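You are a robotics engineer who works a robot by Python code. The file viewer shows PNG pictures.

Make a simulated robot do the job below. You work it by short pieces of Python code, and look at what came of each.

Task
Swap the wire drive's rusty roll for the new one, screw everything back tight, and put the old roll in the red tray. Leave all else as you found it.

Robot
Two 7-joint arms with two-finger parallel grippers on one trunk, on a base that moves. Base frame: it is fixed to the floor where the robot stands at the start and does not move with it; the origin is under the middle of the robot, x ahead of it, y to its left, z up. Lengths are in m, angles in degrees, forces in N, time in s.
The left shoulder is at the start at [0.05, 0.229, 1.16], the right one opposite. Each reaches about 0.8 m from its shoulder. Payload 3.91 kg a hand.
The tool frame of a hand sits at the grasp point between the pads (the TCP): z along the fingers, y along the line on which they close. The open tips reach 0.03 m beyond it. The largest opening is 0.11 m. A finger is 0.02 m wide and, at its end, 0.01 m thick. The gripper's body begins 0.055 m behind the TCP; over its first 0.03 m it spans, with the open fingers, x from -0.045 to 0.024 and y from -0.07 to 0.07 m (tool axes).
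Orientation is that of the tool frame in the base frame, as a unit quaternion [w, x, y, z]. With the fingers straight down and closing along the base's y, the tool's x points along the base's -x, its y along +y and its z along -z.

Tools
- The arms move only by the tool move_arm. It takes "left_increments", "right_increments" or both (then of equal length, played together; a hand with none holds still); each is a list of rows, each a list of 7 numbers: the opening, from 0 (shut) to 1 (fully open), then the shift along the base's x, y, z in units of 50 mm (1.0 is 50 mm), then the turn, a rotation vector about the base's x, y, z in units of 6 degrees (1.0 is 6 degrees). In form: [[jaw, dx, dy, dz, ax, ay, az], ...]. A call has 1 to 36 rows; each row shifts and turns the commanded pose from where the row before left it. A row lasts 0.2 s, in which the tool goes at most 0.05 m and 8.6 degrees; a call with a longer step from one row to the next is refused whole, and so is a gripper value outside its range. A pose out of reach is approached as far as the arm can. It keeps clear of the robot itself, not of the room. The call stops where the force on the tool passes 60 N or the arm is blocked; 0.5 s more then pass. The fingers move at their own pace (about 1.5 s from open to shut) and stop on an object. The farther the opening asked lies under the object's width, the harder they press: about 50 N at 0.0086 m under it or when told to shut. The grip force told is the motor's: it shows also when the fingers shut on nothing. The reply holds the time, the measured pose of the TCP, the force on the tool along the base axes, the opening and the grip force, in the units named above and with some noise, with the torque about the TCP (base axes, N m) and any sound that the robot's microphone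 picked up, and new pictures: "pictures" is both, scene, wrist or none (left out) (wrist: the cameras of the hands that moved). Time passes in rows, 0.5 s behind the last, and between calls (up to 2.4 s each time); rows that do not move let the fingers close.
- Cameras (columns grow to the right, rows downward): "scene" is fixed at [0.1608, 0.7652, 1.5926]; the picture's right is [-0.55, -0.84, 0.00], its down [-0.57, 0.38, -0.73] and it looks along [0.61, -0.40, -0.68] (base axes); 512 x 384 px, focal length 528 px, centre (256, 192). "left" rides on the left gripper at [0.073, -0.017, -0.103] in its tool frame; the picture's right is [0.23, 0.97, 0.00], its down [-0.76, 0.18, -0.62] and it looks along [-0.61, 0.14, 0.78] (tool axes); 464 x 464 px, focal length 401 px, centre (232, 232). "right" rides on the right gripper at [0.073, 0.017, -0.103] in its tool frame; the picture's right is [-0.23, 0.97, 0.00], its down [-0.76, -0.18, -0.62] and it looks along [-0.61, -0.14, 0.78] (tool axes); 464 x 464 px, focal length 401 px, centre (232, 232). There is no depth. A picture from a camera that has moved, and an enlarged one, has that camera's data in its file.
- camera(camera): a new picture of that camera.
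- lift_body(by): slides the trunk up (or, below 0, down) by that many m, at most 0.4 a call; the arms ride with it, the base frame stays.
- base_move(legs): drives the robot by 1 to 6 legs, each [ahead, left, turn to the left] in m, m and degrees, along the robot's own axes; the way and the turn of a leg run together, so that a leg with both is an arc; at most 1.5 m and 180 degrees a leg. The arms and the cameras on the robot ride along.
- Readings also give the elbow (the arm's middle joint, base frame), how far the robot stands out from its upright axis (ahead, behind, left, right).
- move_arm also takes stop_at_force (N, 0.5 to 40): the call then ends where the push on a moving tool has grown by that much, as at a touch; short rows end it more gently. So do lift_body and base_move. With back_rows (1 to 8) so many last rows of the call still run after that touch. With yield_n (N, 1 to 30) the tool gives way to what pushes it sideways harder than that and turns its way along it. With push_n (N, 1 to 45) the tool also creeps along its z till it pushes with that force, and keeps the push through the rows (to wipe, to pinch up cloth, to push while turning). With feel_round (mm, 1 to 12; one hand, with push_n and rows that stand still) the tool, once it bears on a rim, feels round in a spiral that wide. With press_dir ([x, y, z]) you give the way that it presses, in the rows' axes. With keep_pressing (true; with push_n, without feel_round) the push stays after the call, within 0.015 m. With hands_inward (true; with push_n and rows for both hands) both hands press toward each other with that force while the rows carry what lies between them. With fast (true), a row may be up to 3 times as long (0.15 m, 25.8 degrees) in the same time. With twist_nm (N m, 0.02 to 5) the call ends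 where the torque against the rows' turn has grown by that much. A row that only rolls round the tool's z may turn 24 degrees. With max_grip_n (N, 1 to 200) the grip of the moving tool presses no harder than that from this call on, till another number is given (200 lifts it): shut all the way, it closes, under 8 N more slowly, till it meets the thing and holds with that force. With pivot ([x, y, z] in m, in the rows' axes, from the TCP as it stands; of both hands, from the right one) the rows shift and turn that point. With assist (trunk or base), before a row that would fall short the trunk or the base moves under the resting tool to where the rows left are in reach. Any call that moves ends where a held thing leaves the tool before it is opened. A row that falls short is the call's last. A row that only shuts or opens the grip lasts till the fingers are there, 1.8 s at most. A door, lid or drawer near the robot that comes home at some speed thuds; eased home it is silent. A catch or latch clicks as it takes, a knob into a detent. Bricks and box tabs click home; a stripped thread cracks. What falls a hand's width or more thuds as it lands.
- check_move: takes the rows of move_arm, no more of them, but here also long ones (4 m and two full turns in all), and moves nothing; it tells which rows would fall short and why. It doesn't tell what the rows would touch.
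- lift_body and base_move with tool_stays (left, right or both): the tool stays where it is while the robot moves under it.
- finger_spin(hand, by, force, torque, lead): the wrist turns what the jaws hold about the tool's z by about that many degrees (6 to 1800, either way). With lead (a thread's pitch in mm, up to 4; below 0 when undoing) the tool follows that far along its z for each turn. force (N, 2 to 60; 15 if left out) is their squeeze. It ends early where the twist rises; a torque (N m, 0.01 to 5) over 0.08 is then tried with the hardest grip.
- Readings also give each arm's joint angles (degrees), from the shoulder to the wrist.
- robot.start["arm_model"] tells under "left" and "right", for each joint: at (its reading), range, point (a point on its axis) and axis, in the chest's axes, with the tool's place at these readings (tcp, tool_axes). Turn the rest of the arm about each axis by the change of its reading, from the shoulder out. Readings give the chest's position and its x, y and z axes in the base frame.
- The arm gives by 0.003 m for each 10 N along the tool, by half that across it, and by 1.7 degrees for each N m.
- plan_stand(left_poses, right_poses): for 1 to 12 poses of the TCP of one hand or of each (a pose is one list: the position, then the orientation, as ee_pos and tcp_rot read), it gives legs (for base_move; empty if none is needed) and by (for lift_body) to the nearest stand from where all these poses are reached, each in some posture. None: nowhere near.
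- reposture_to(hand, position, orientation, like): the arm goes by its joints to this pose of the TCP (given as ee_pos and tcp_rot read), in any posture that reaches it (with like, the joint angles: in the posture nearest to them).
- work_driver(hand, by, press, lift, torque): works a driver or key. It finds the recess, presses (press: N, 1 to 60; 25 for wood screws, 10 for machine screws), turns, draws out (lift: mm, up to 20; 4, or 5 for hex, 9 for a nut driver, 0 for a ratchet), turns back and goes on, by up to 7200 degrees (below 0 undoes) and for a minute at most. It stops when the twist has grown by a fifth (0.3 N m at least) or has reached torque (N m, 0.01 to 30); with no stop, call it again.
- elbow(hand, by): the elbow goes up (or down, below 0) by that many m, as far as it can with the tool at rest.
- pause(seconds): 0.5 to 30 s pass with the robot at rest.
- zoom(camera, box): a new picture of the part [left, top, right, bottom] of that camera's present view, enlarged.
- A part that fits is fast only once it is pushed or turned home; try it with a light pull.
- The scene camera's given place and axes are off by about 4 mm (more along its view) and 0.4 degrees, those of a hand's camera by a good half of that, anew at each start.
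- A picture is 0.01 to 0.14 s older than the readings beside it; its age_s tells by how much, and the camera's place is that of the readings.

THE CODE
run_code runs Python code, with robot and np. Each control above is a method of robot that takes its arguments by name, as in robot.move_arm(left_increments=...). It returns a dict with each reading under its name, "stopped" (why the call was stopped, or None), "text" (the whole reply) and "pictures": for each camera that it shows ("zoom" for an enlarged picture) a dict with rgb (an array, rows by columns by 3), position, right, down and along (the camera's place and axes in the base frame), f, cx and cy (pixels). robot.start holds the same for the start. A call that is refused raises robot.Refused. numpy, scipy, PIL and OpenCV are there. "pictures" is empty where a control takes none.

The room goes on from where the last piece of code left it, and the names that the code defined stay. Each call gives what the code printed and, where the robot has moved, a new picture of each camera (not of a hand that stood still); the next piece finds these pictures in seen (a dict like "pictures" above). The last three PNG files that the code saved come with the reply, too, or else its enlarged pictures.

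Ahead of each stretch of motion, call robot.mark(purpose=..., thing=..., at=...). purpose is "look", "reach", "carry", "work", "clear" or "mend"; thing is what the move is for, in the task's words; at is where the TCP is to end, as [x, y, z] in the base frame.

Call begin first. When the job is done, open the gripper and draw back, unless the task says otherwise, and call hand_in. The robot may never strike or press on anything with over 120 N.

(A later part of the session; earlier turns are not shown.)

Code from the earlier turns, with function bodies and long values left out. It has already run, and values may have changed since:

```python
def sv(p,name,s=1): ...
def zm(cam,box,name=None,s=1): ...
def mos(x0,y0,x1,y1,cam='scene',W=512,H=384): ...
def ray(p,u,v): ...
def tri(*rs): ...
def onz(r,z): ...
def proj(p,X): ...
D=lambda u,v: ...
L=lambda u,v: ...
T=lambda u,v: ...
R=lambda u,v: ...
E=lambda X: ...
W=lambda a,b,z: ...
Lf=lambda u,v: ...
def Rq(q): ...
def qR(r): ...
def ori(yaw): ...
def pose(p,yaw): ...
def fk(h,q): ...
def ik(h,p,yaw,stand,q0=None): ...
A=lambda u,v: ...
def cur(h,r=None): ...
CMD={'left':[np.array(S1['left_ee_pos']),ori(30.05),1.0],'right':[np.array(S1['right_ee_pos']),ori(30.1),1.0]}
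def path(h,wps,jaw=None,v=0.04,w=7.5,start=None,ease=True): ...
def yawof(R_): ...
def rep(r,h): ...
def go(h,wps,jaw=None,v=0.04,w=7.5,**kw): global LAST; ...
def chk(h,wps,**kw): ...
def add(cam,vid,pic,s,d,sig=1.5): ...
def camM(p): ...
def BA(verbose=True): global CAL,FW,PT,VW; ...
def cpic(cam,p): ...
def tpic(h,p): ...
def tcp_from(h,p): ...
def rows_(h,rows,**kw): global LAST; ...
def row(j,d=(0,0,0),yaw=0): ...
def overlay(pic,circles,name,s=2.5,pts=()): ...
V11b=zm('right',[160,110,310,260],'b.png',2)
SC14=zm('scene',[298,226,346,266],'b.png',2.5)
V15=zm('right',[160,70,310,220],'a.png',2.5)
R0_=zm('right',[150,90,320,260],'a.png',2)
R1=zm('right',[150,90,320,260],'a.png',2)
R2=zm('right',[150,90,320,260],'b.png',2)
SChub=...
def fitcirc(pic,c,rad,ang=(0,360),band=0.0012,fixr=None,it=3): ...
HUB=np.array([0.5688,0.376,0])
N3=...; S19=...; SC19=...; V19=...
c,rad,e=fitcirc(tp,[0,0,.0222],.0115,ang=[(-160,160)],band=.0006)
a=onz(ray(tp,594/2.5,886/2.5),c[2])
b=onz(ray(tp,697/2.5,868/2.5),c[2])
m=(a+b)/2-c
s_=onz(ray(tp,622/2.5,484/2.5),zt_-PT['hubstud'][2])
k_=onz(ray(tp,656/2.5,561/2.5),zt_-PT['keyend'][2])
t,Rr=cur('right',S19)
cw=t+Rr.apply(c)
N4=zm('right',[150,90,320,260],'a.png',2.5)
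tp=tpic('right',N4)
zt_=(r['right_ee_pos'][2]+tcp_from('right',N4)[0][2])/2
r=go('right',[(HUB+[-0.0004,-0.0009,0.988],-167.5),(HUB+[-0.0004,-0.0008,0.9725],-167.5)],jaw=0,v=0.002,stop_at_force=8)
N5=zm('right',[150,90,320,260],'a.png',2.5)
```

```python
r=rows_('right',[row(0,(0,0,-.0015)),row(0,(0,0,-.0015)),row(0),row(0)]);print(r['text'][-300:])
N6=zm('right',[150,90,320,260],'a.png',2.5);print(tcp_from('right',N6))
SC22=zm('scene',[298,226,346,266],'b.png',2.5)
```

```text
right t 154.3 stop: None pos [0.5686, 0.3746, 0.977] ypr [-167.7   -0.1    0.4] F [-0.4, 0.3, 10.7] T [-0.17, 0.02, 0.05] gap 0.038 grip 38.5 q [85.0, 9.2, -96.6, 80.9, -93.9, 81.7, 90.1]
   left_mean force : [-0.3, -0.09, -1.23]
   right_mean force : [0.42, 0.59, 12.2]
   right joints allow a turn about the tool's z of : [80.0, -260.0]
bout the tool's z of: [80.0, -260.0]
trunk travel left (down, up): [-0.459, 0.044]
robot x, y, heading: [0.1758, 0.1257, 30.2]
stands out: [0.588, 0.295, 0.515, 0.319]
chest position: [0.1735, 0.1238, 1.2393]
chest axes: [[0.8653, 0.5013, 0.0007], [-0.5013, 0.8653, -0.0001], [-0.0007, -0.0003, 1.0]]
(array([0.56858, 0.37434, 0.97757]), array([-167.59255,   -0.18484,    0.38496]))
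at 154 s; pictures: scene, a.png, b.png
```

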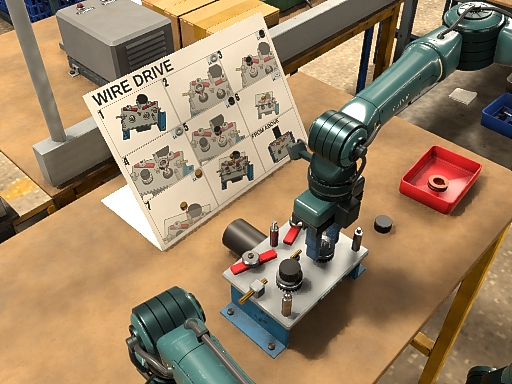

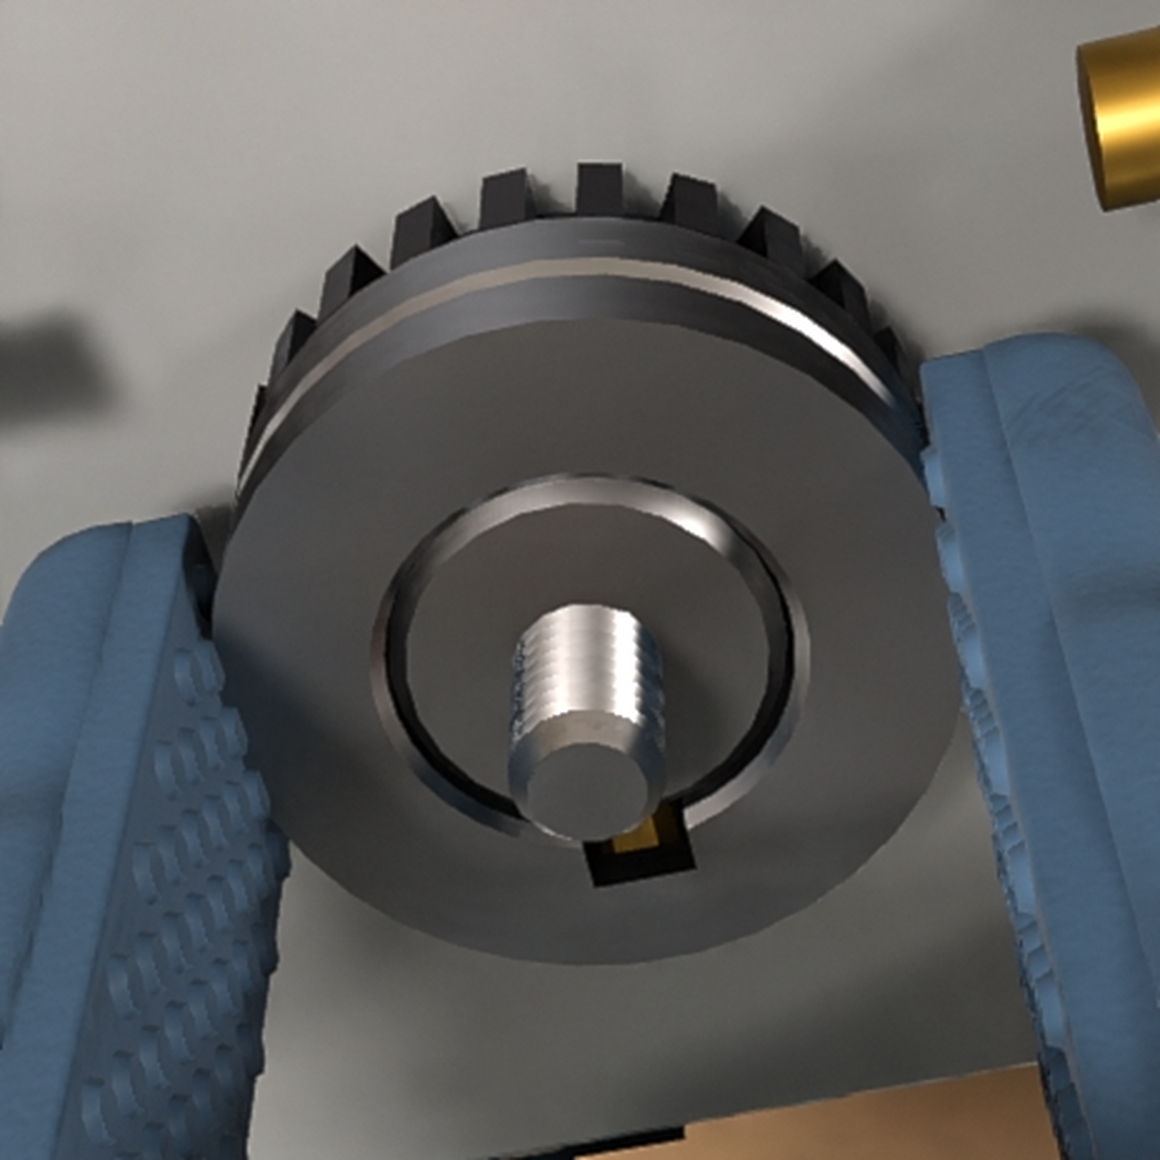

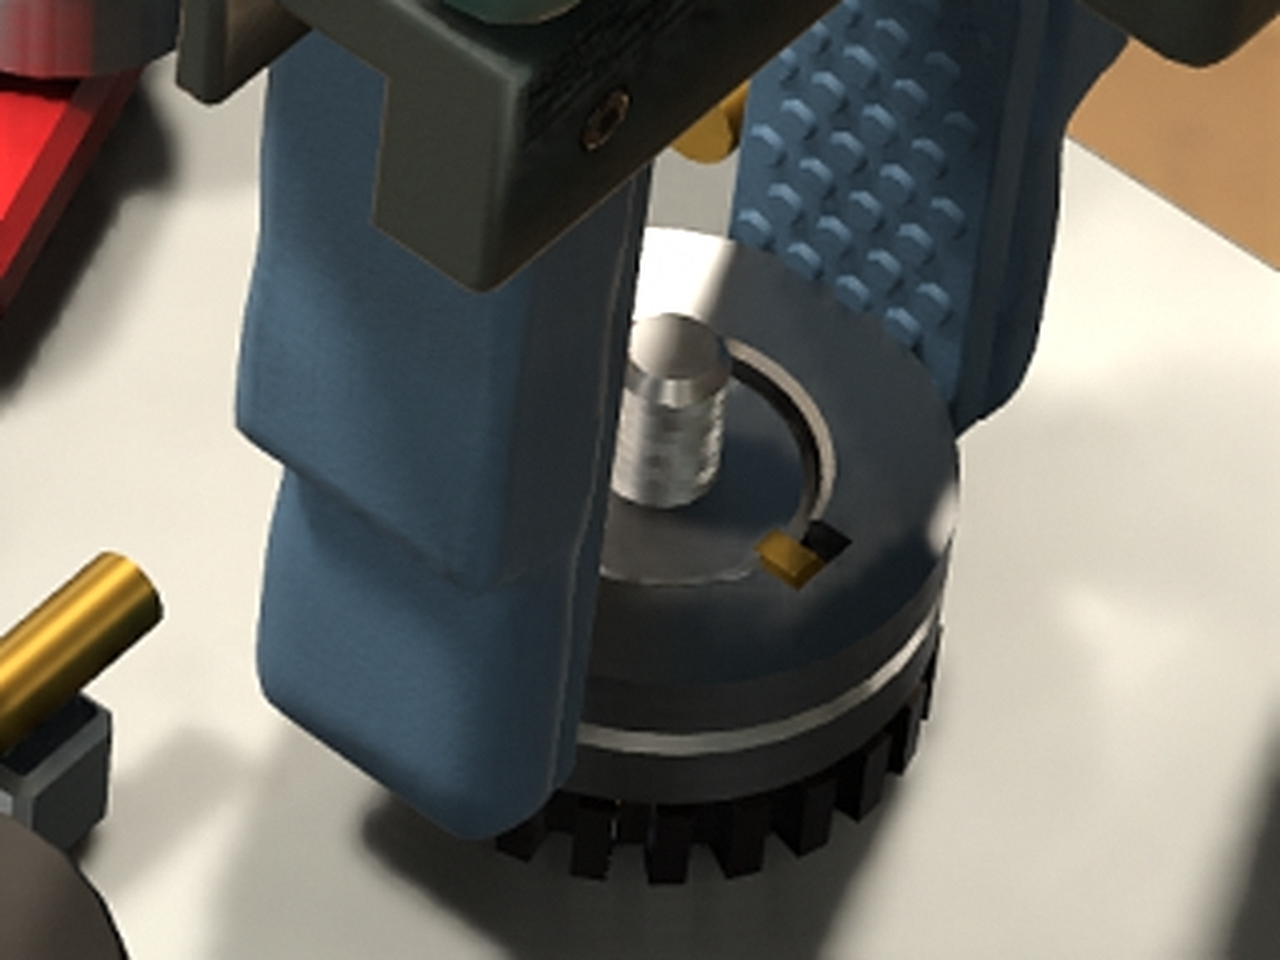

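```python
robot.mark(purpose='clear',thing="new roll",at=[0.5688,0.376,1.03])
r=rows_('right',[row(0,(0,0,.005)),row(0.47)])
robot.mark(purpose='reach',thing="roll's black knob",at=[0.6014,0.1951,0.896])
PK=np.array([0.6014,0.1951,0])
wp=[(HUB+[-0.0004,-0.0008,1.015],-167.5),(W(.637,.23,1.04),-155),(W(.632,.09,1.03),-45),(PK+[0,0,.99],-20),(PK+[0,0,.935],-15)]
rows,end=path('right',wp,v=0.03,w=8);c=robot.check_move(right_increments=rows)['text'];print(len(rows),c)
r=go('right',wp,jaw=0.47,v=0.03,w=8);S23=r
K4=zm('right',[160,70,310,220],'a.png',2);print(tcp_from('right',K4))
tp=tpic('right',K4);zz=r['right_ee_pos'][2]-.878
c,rad,e=fitcirc(tp,[0,0,zz],.0157,band=.003,ang=[(70,290)]);print(c,rad,e)
overlay(tp,[(c,rad,(0,255,0))],'a.png',2)
SC23=zm('scene',[298,226,346,266],'b.png',2.5)
```

```text
right t 155.0 stop: None pos [0.5682, 0.3741, 0.9754] ypr [-167.7    0.2   -0.1] F [-0.5, -0.2, -0.6] T [-0.02, 0.02, -0.01] gap 0.0519 grip 0.0 q [84.9, 8.9, -96.7, 80.6, -93.6, 81.9, 90.0]
   right joints allow a turn about the tool's z of : [80.0, -260.0]
23 every row is in reach
right t 160.0 stop: None pos [0.6024, 0.1962, 0.9362] ypr [-15.1   0.3  -0.2] F [-0.1, 0.6, -1.0] T [-0.01, 0.0, 0.01] gap 0.0519 grip 0.0 q [82.3, 41.6, -101.7, 110.1, -101.2, 76.5, -64.4]
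   right joints allow a turn about the tool's z of : [240.0, -110.0]
(array([0.6012 , 0.19679, 0.93749]), array([-15.16355,   0.34288,  -0.12962]))
[ 0.00171 -0.00011  0.0582 ] 0.015715120852064064 3.616490898144392e-05
at 160 s; pictures: scene, right, a.png, b.png
```

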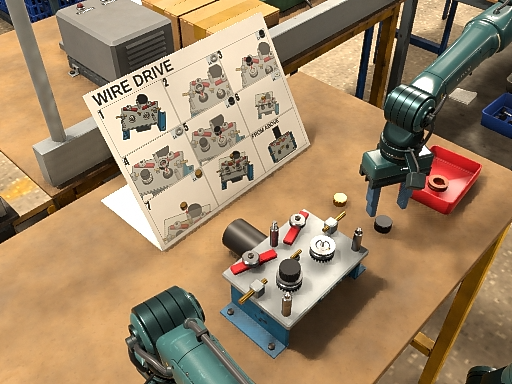

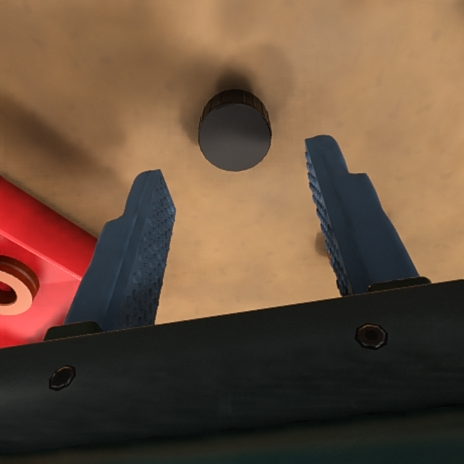

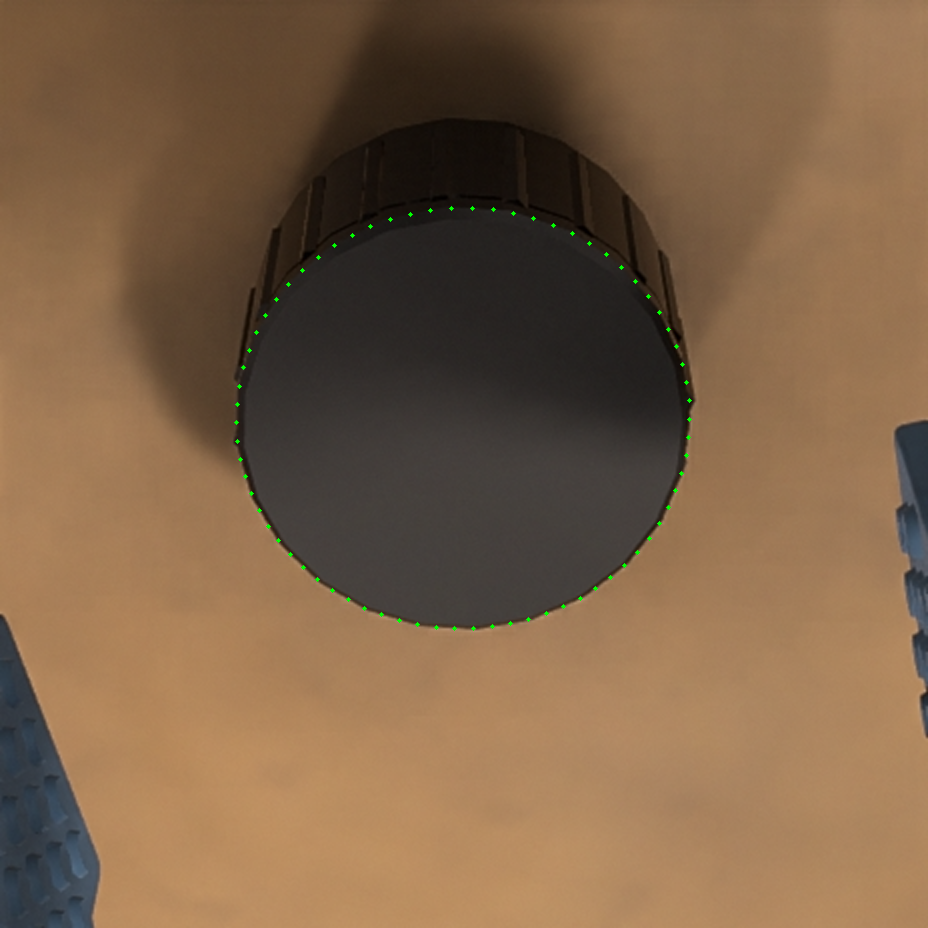

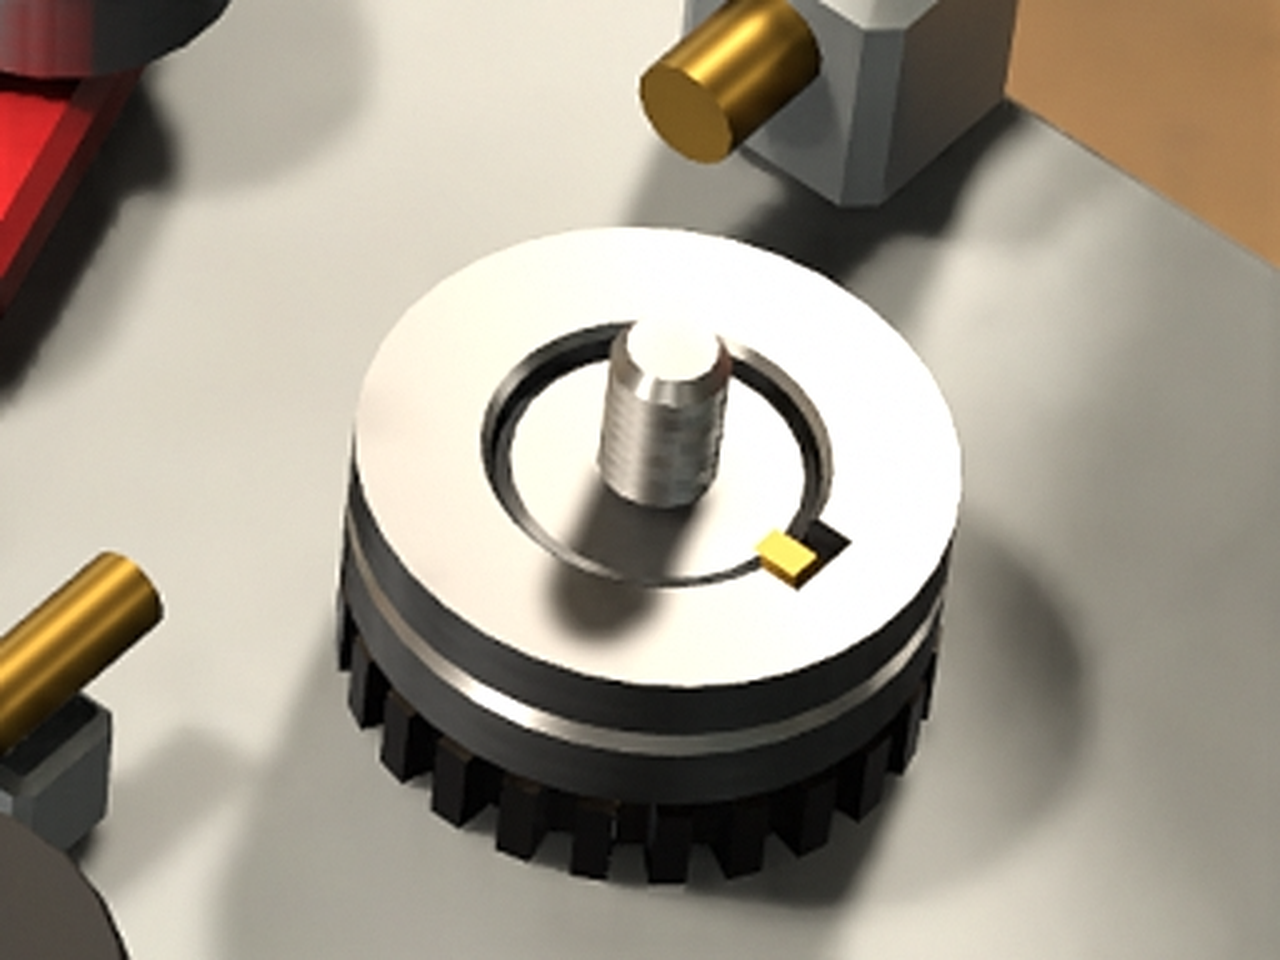

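```python
for nm,p,z in [('V15',V15,.0668),('R0',R0_,.0194),('N6',N6,.0222)]:
    tp=tpic('right',p);c,rad,e=fitcirc(tp,[0,0,z],.02,ang=[(-50,50),(130,230)],band=.0025)
    h,hr,he=fitcirc(tp,c+[.0003,0,0],.0096,ang=[(30,140),(220,330)],band=.0005);print(nm,c,rad,'hub-roll',h-c,hr,he)
for nm,p in [('old',SC14),('new',SC23)]:
    c,rad,e=fitcirc(cpic('scene',p),[.5689,.376,.954],.02,band=.0008);print(nm,E(c),rad,e)
r=go('right',[(PK+[-.0008,-.0002,.896],-15)],jaw=0.42,v=0.012)
K5=zm('right',[160,110,310,260]);tp=tpic('right',K5);zz=r['right_ee_pos'][2]-.878
c,rad,e=fitcirc(tp,[0,0,zz],.0157,band=.003,ang=[(70,290)]);print(c,rad,e)
print('ref',fitcirc(tpic('right',V11b),[0,0,.018],.0157,band=.002,ang=[(70,290)]))
if np.linalg.norm(c[:2])<0.0012:
    r=rows_('right',[row(0)],max_grip_n=30);S24=r
K6=zm('right',[160,110,310,260],'a.png',2)
```

```text
V15 [-0.00023 -0.00032  0.0668 ] 0.019992821446969677 hub-roll [0.0004  0.00011 0.     ] 0.00965328640444135 2.5632600314810274e-05
R0 [-0.00166 -0.00186  0.0194 ] 0.020151335887278615 hub-roll [0.0006  0.00017 0.     ] 0.009714433646085334 2.79984102680075e-05
N6 [-0.00017 -0.00005  0.0222 ] 0.020035067022969647 hub-roll [ 0.00029 -0.00008  0.     ] 0.009612407500134281 2.6163456791052087e-05
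old [0.63809 0.24052 0.954  ] 0.020050357467296588 4.074533490448437e-05
new [0.63837 0.24026 0.954  ] 0.020089842783630615 3.817834526959919e-05
right t 161.4 stop: None pos [0.6, 0.1939, 0.898] ypr [-15.1   0.3  -0.2] F [0.2, -0.5, 0.8] T [0.03, 0.02, -0.01] gap 0.046 grip 0.1 q [78.0, 40.4, -103.7, 107.4, -105.6, 72.7, -64.3]
   right joints allow a turn about the tool's z of : [240.0, -110.0]
[-0.00103  0.00185  0.02   ] 0.015890728522475455 4.103251367026592e-05
ref (array([0.00091, 0.00045, 0.018  ]), np.float64(0.015828570997774963), np.float64(3.1418362829653546e-05))
at 161 s; pictures: scene, right, a.png
```

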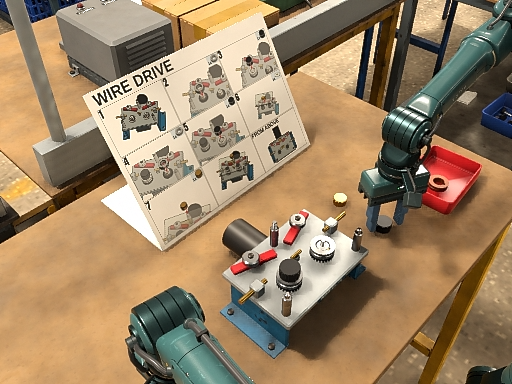

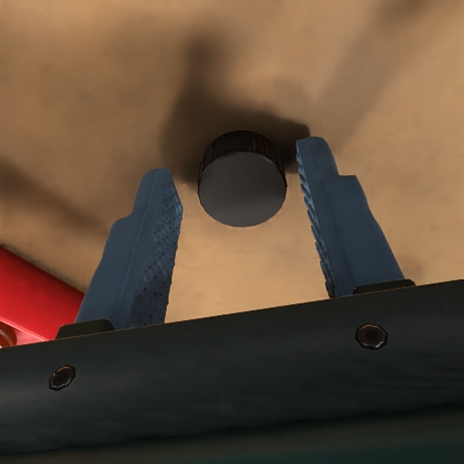

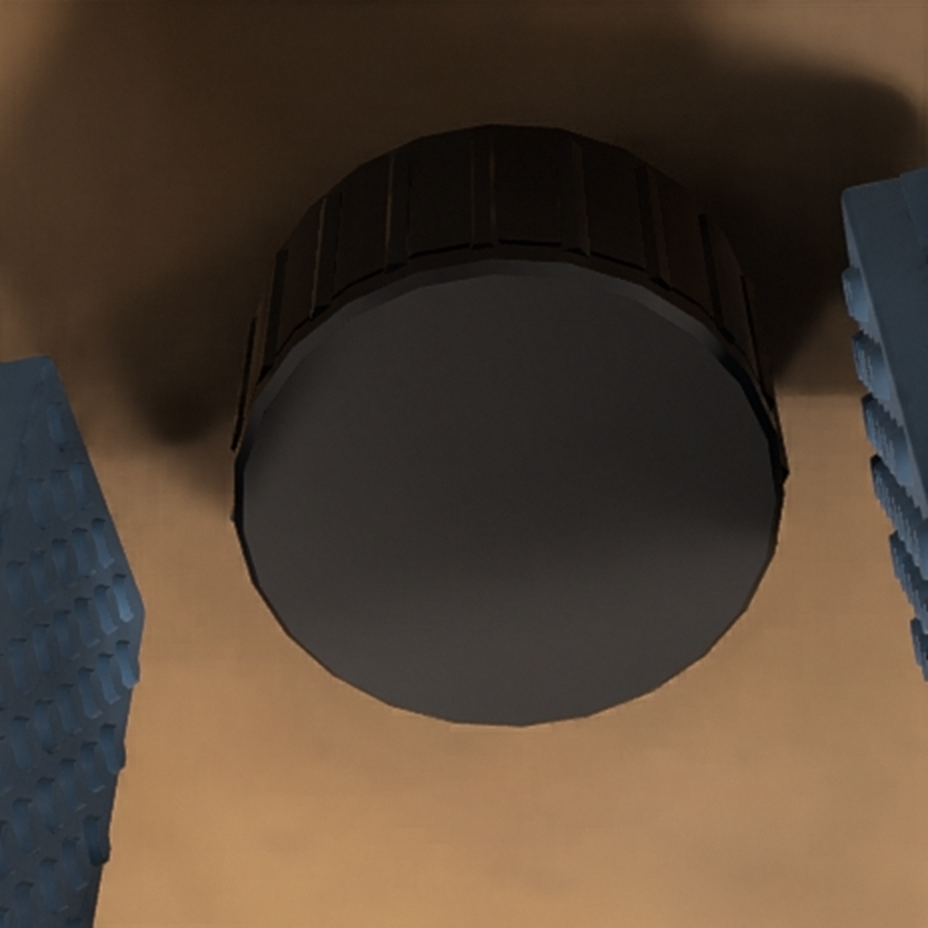

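```python
d=CMD['right'][1].apply([-.0007,.0014,.001])
r=rows_('right',[row(0.36,d),row(0)],max_grip_n=30);S24=r
K6=zm('right',[160,110,310,260]);zk=r['right_ee_pos'][2]-.878
ck=fitcirc(tpic('right',K6),[0,0,zk],.0157,band=.002,ang=[(-50,50),(125,235)]);print(ck)
robot.mark(purpose='carry',thing="roll's black knob",at=[0.5688,0.376,0.995])
wp=[(PK+[0,0,.96],-15),(W(.632,.085,1.015),-8),(W(.635,.13,1.045),0),(W(.637,.22,1.045),12),(HUB+[-.0004,-.0008,1.03],13),(HUB+[-.0004,-.0008,1.010],13)]
r=go('right',wp,jaw=0,v=0.03);S25=r
K7=zm('right',[150,70,320,240],'a.png',2.5);print(tcp_from('right',K7))
SC25=zm('scene',[286,212,362,269],'c.png',2.5)
```

```text
right t 162.4 stop: None pos [0.6019, 0.1974, 0.8964] ypr [-15.2   0.3  -0.3] F [-0.5, -1.0, 1.8] T [0.01, 0.03, 0.01] gap 0.0306 grip 29.8 q [77.9, 40.0, -103.6, 106.5, -105.4, 72.7, -64.8]
   right joints allow a turn about the tool's z of : [240.0, -110.0]
(array([0.00113, 0.00005, 0.0184 ]), np.float64(0.01589604415859235), np.float64(3.105421112070683e-05))
right t 165.2 stop: None pos [0.5665, 0.3738, 1.0121] ypr [12.9 -0.1  0. ] F [0.0, 0.0, 0.0] T [0.01, -0.01, -0.01] gap 0.0306 grip 29.3 q [88.6, 9.6, -95.0, 82.5, -90.8, 84.7, -89.8]
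   right joints allow a turn about the tool's z of : [260.0, -80.0]
(array([0.56769, 0.37407, 1.01137]), array([12.97333, -0.13045, -0.12506]))
at 165 s; pictures: scene, right, a.png, c.png
```

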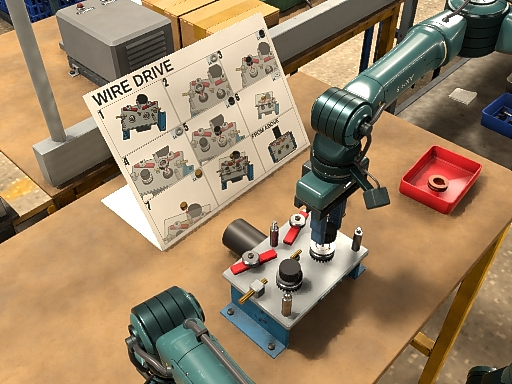

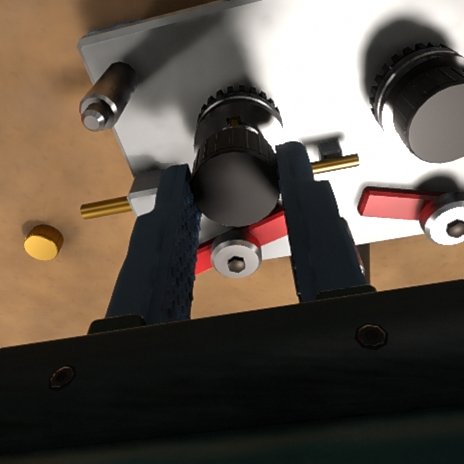

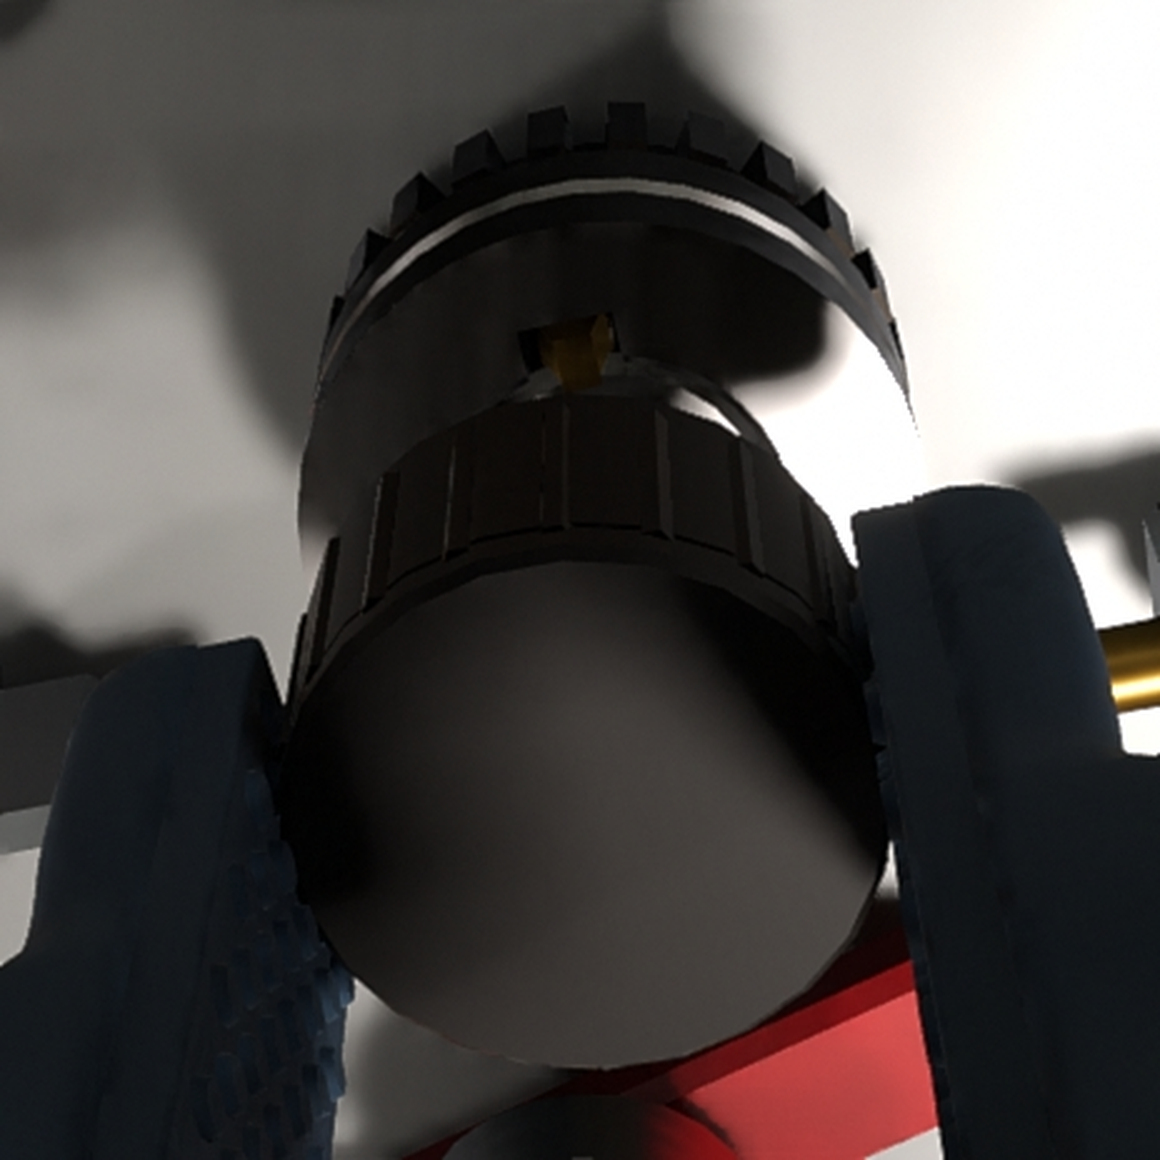

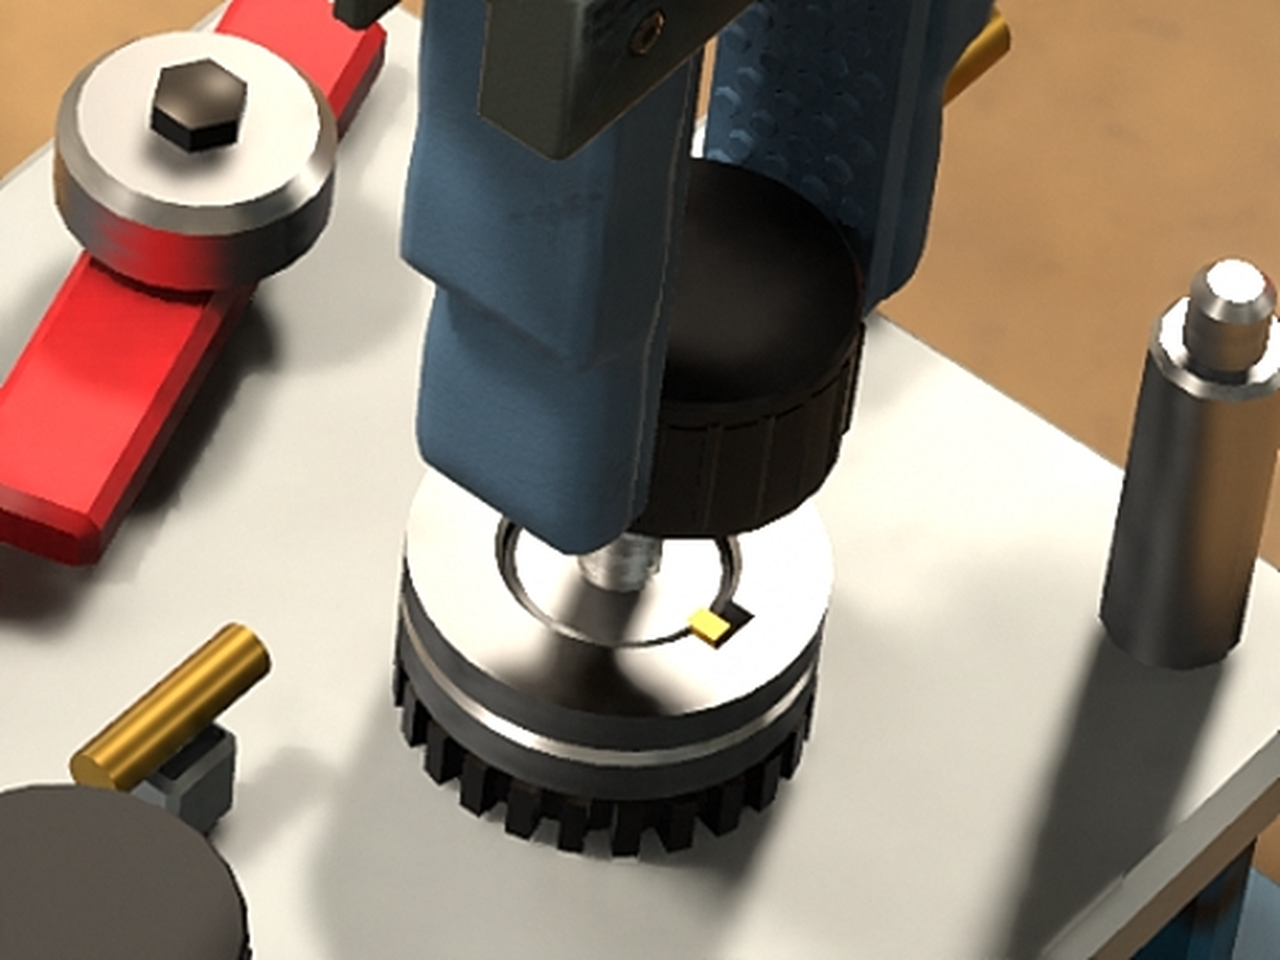

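```python
r=go('right',[([0.5692,0.376,1.004],13)],jaw=0,v=0.003);S26=r
K8=zm('right',[150,70,320,240]);print(tcp_from('right',K8))
SC26=zm('scene',[286,212,362,269])
zt_=(r['right_ee_pos'][2]+tcp_from('right',K8)[0][2])/2
tp=tpic('right',K8)
overlay(tp,[([0.0005,0,.0184],.0155,(0,255,0)),([0.0002,-0.0003,zt_-.954],.02,(255,255,0)),([0.0002,-0.0003,zt_-.942],.02,(255,0,255))],'a.png')
overlay(cpic('scene',SC26),[([.5689,.376,zt_-.0184],.0155,(0,255,0)),([.5689,.376,zt_-.0364],.016,(0,255,255))],'b.png')
```

```text
right t 166.2 stop: None pos [0.5699, 0.3758, 1.006] ypr [12.9 -0.1  0. ] F [0.1, -0.1, 0.0] T [0.0, 0.0, 0.0] gap 0.0306 grip 29.9 q [88.1, 9.4, -95.3, 81.8, -91.2, 84.2, -90.2]
   right joints allow a turn about the tool's z of : [260.0, -80.0]
(array([0.56801, 0.37628, 1.00598]), array([12.91468, -0.1402 , -0.1334 ]))
at 166 s; pictures: scene, right, a.png, b.png
```

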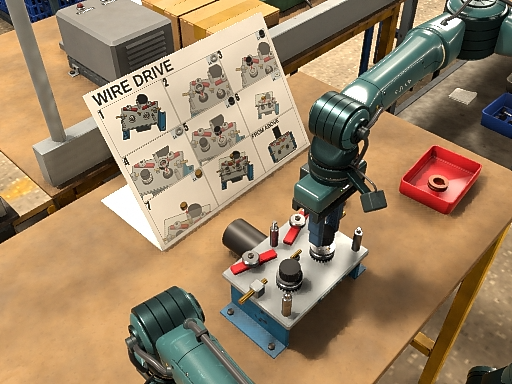

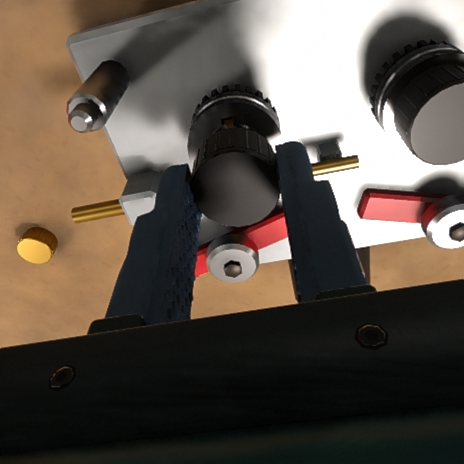

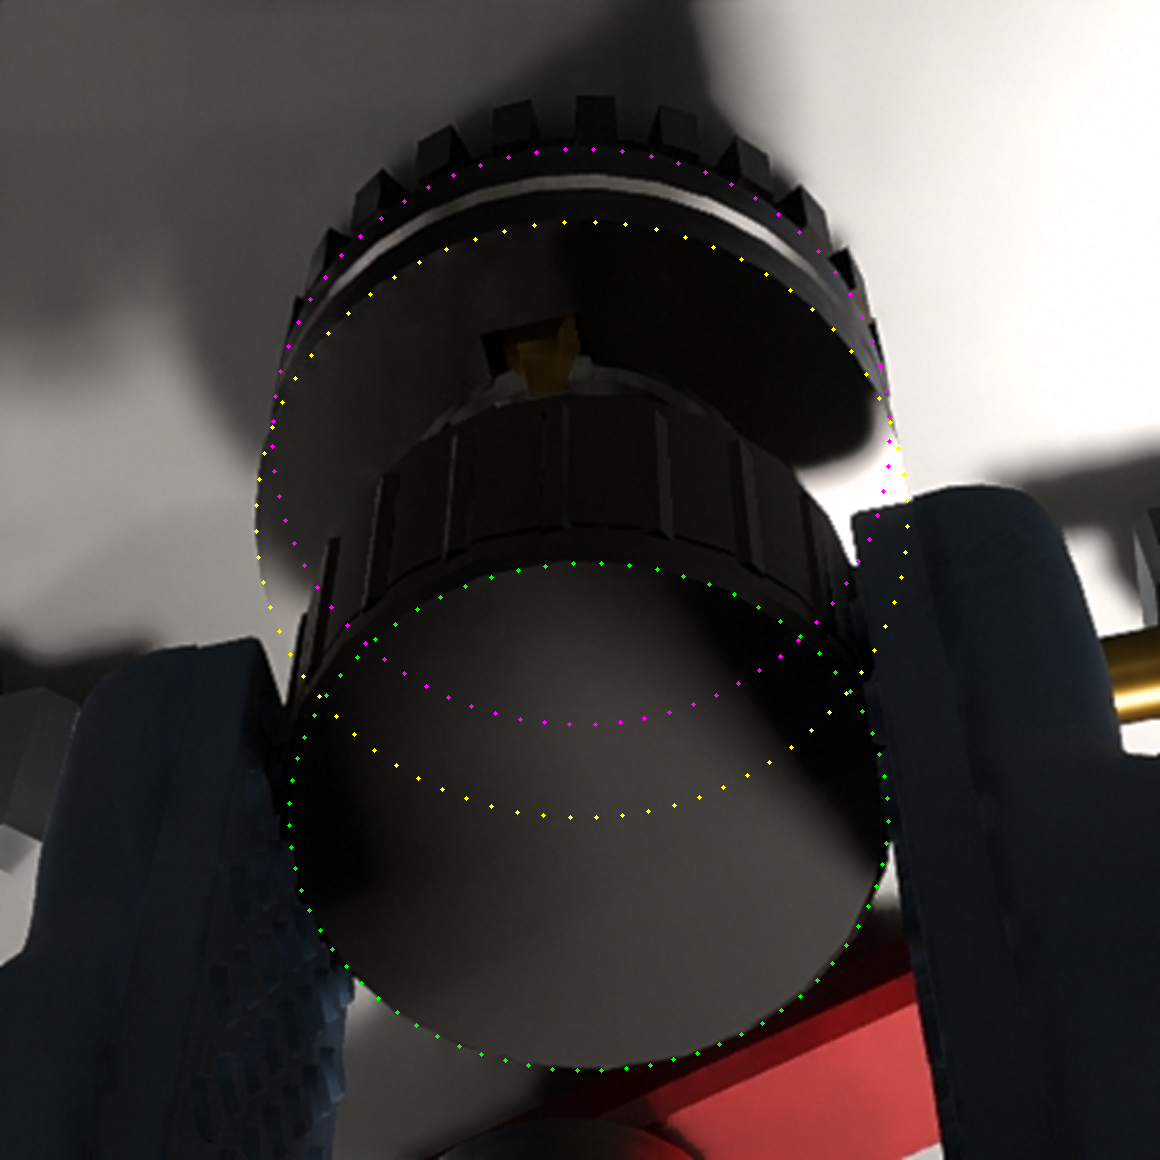

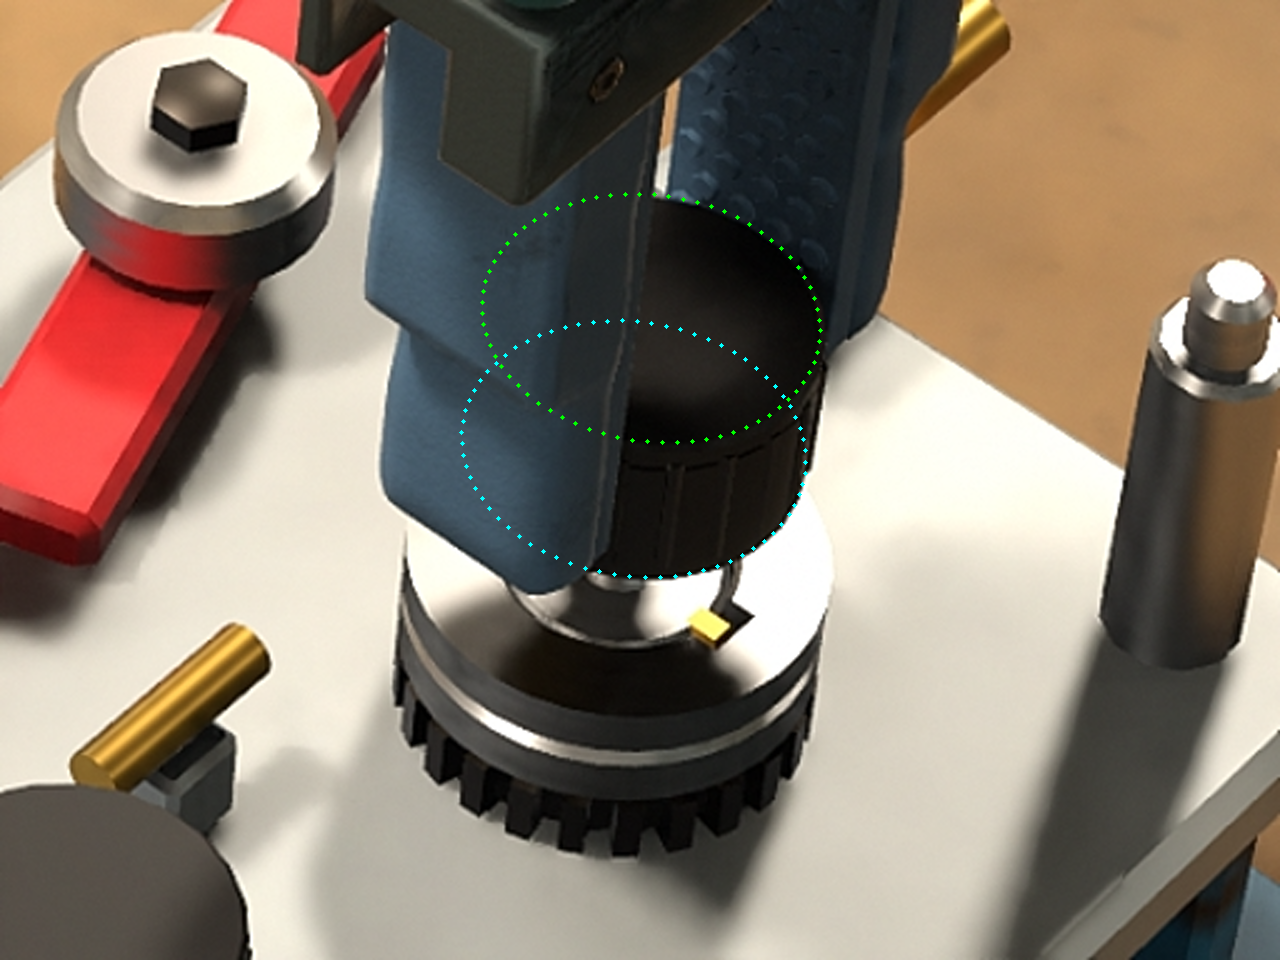

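```python
r=go('right',[([0.5692,0.376,0.990],13)],jaw=0,v=0.002,stop_at_force=5);S27=r
K9=zm('right',[150,70,320,240],'a.png',2);print(tcp_from('right',K9))
SC27=zm('scene',[286,212,362,269],'b.png',2)
```

```text
right t 168.6 stop: stopped in row 9 (right hand): the force on the tool changed by as much as was asked; the commanded pose now lies on the row's line, as far along as the tool got pos [0.5691, 0.3766, 0.995] ypr [12.9 -0.1  0. ] F [0.1, 0.0, -0.1] T [0.0, 0.0, 0.0] gap 0.0306 grip 29.5 q [87.0, 9.2, -96.0, 81.3, -92.1, 83.3, -90.4]
   right joints allow a turn about the tool's z of : [260.0, -80.0]
   stopped in row 9 (right hand) : the force on the tool changed by as much as was asked; the commanded pose now lies on the row's line, as far along as the tool got
(array([0.56876, 0.37573, 0.99375]), array([12.95944, -0.11585, -0.02805]))
at 169 s; pictures: scene, right, a.png, b.png
```

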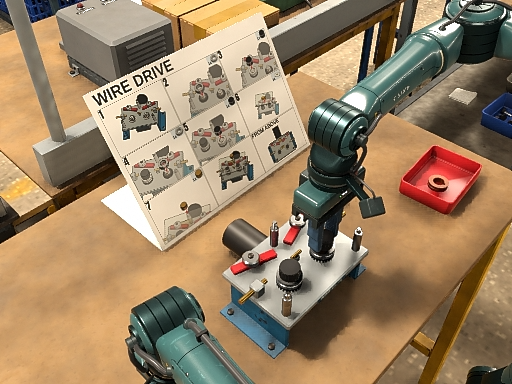

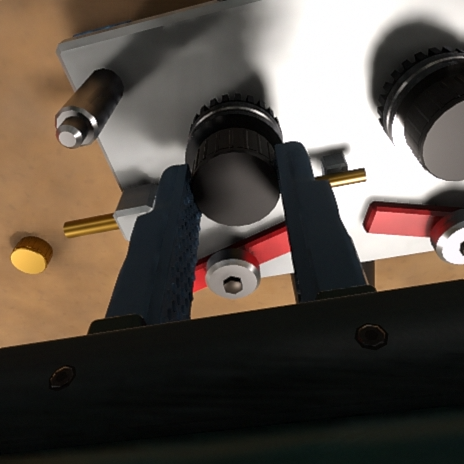

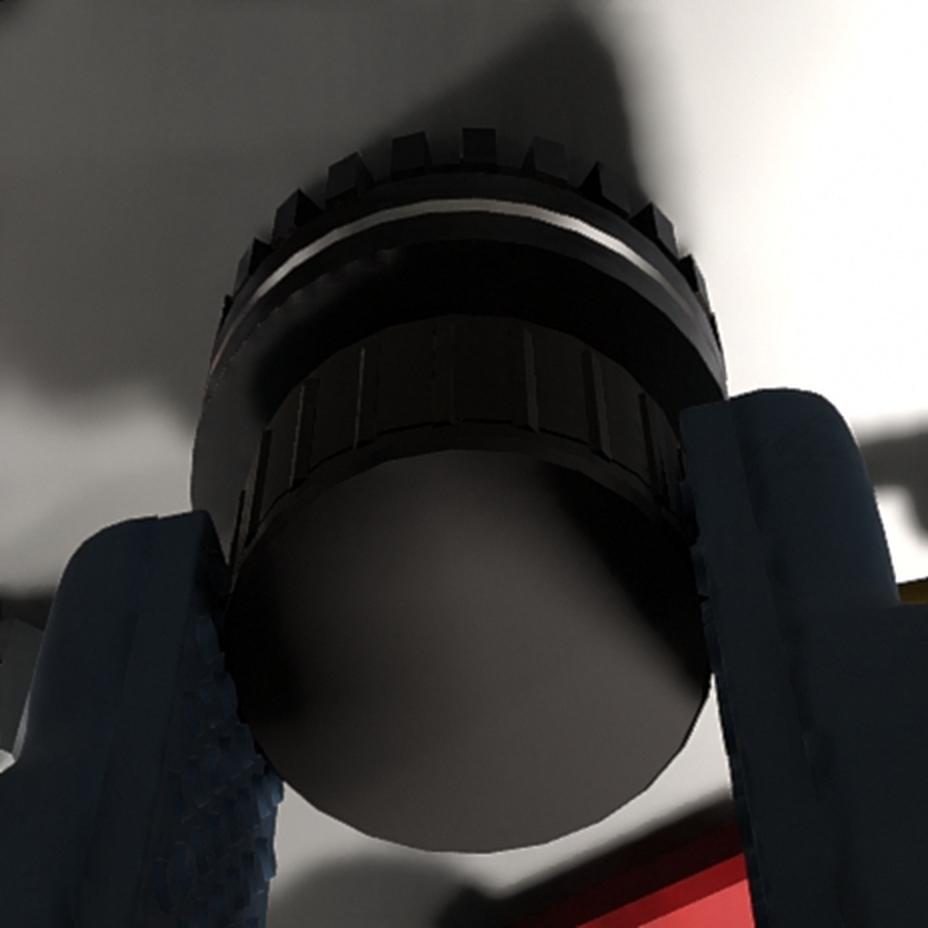

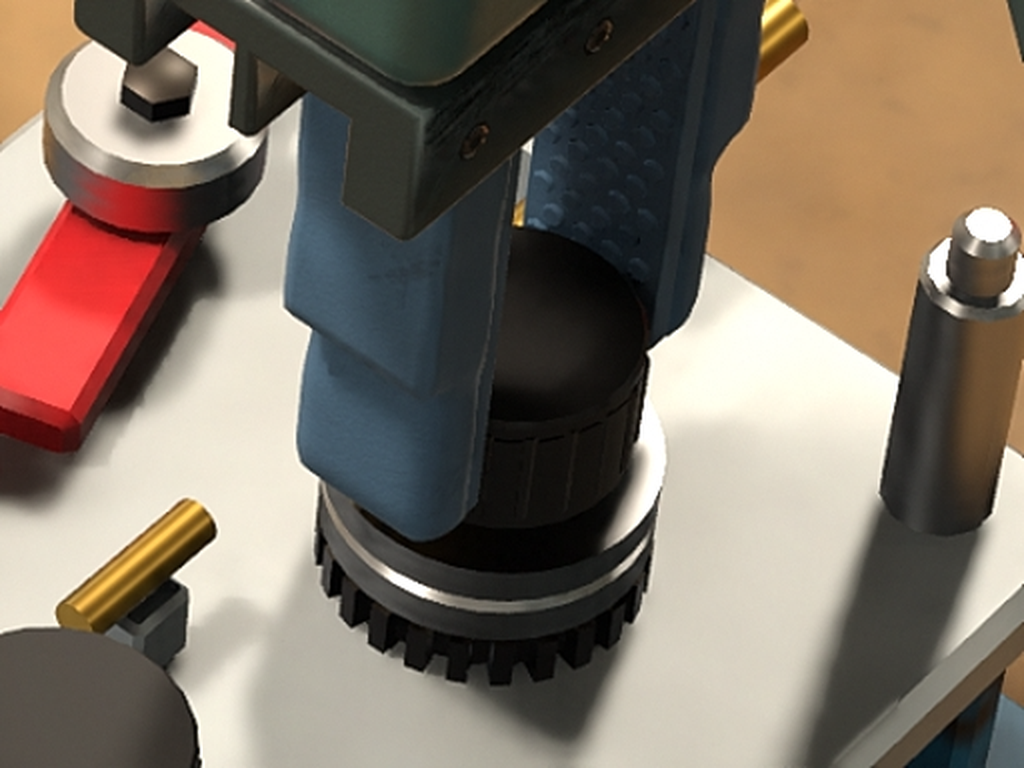

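```python
robot.mark(purpose='work',thing="roll's black knob",at=[0.5689,0.376,0.990])
r=rows_('right',[row(0),row(0,yaw=-10)]+[row(0,yaw=-20)]*9+[row(0,yaw=-10)],push_n=4,twist_nm=0.2);S28=r
print(r['text'][-400:])
K10=zm('right',[150,70,320,240],'a.png',2);print(tcp_from('right',K10))
SC28=zm('scene',[286,212,362,269],'b.png',2)
```

```text
right t 171.5 stop: None pos [0.5677, 0.3754, 0.9938] ypr [173.    0.1   0. ] F [-2.4, 0.8, 1.7] T [-0.2, 0.05, 0.01] gap 0.0306 grip 29.3 q [84.0, 9.5, -92.1, 81.4, -95.2, 86.0, 109.3]
   right joints allow a turn about the tool's z of : [60.0, -280.0]
5, -92.1, 81.4, -95.2, 86.0, 109.3]
right_elbow: [0.6155, 0.0776, 1.2046]
right joints allow a turn about the tool's z of: [60.0, -280.0]
trunk travel left (down, up): [-0.459, 0.044]
robot x, y, heading: [0.1758, 0.1257, 30.2]
stands out: [0.589, 0.295, 0.515, 0.317]
chest position: [0.1731, 0.1237, 1.2389]
chest axes: [[0.8652, 0.5014, 0.0003], [-0.5014, 0.8652, -0.0003], [-0.0004, 0.0001, 1.0]]
(array([0.56732, 0.37592, 0.99386]), array([173.10771,   0.24976,   0.1098 ]))
at 171 s; pictures: scene, right, a.png, b.png
```

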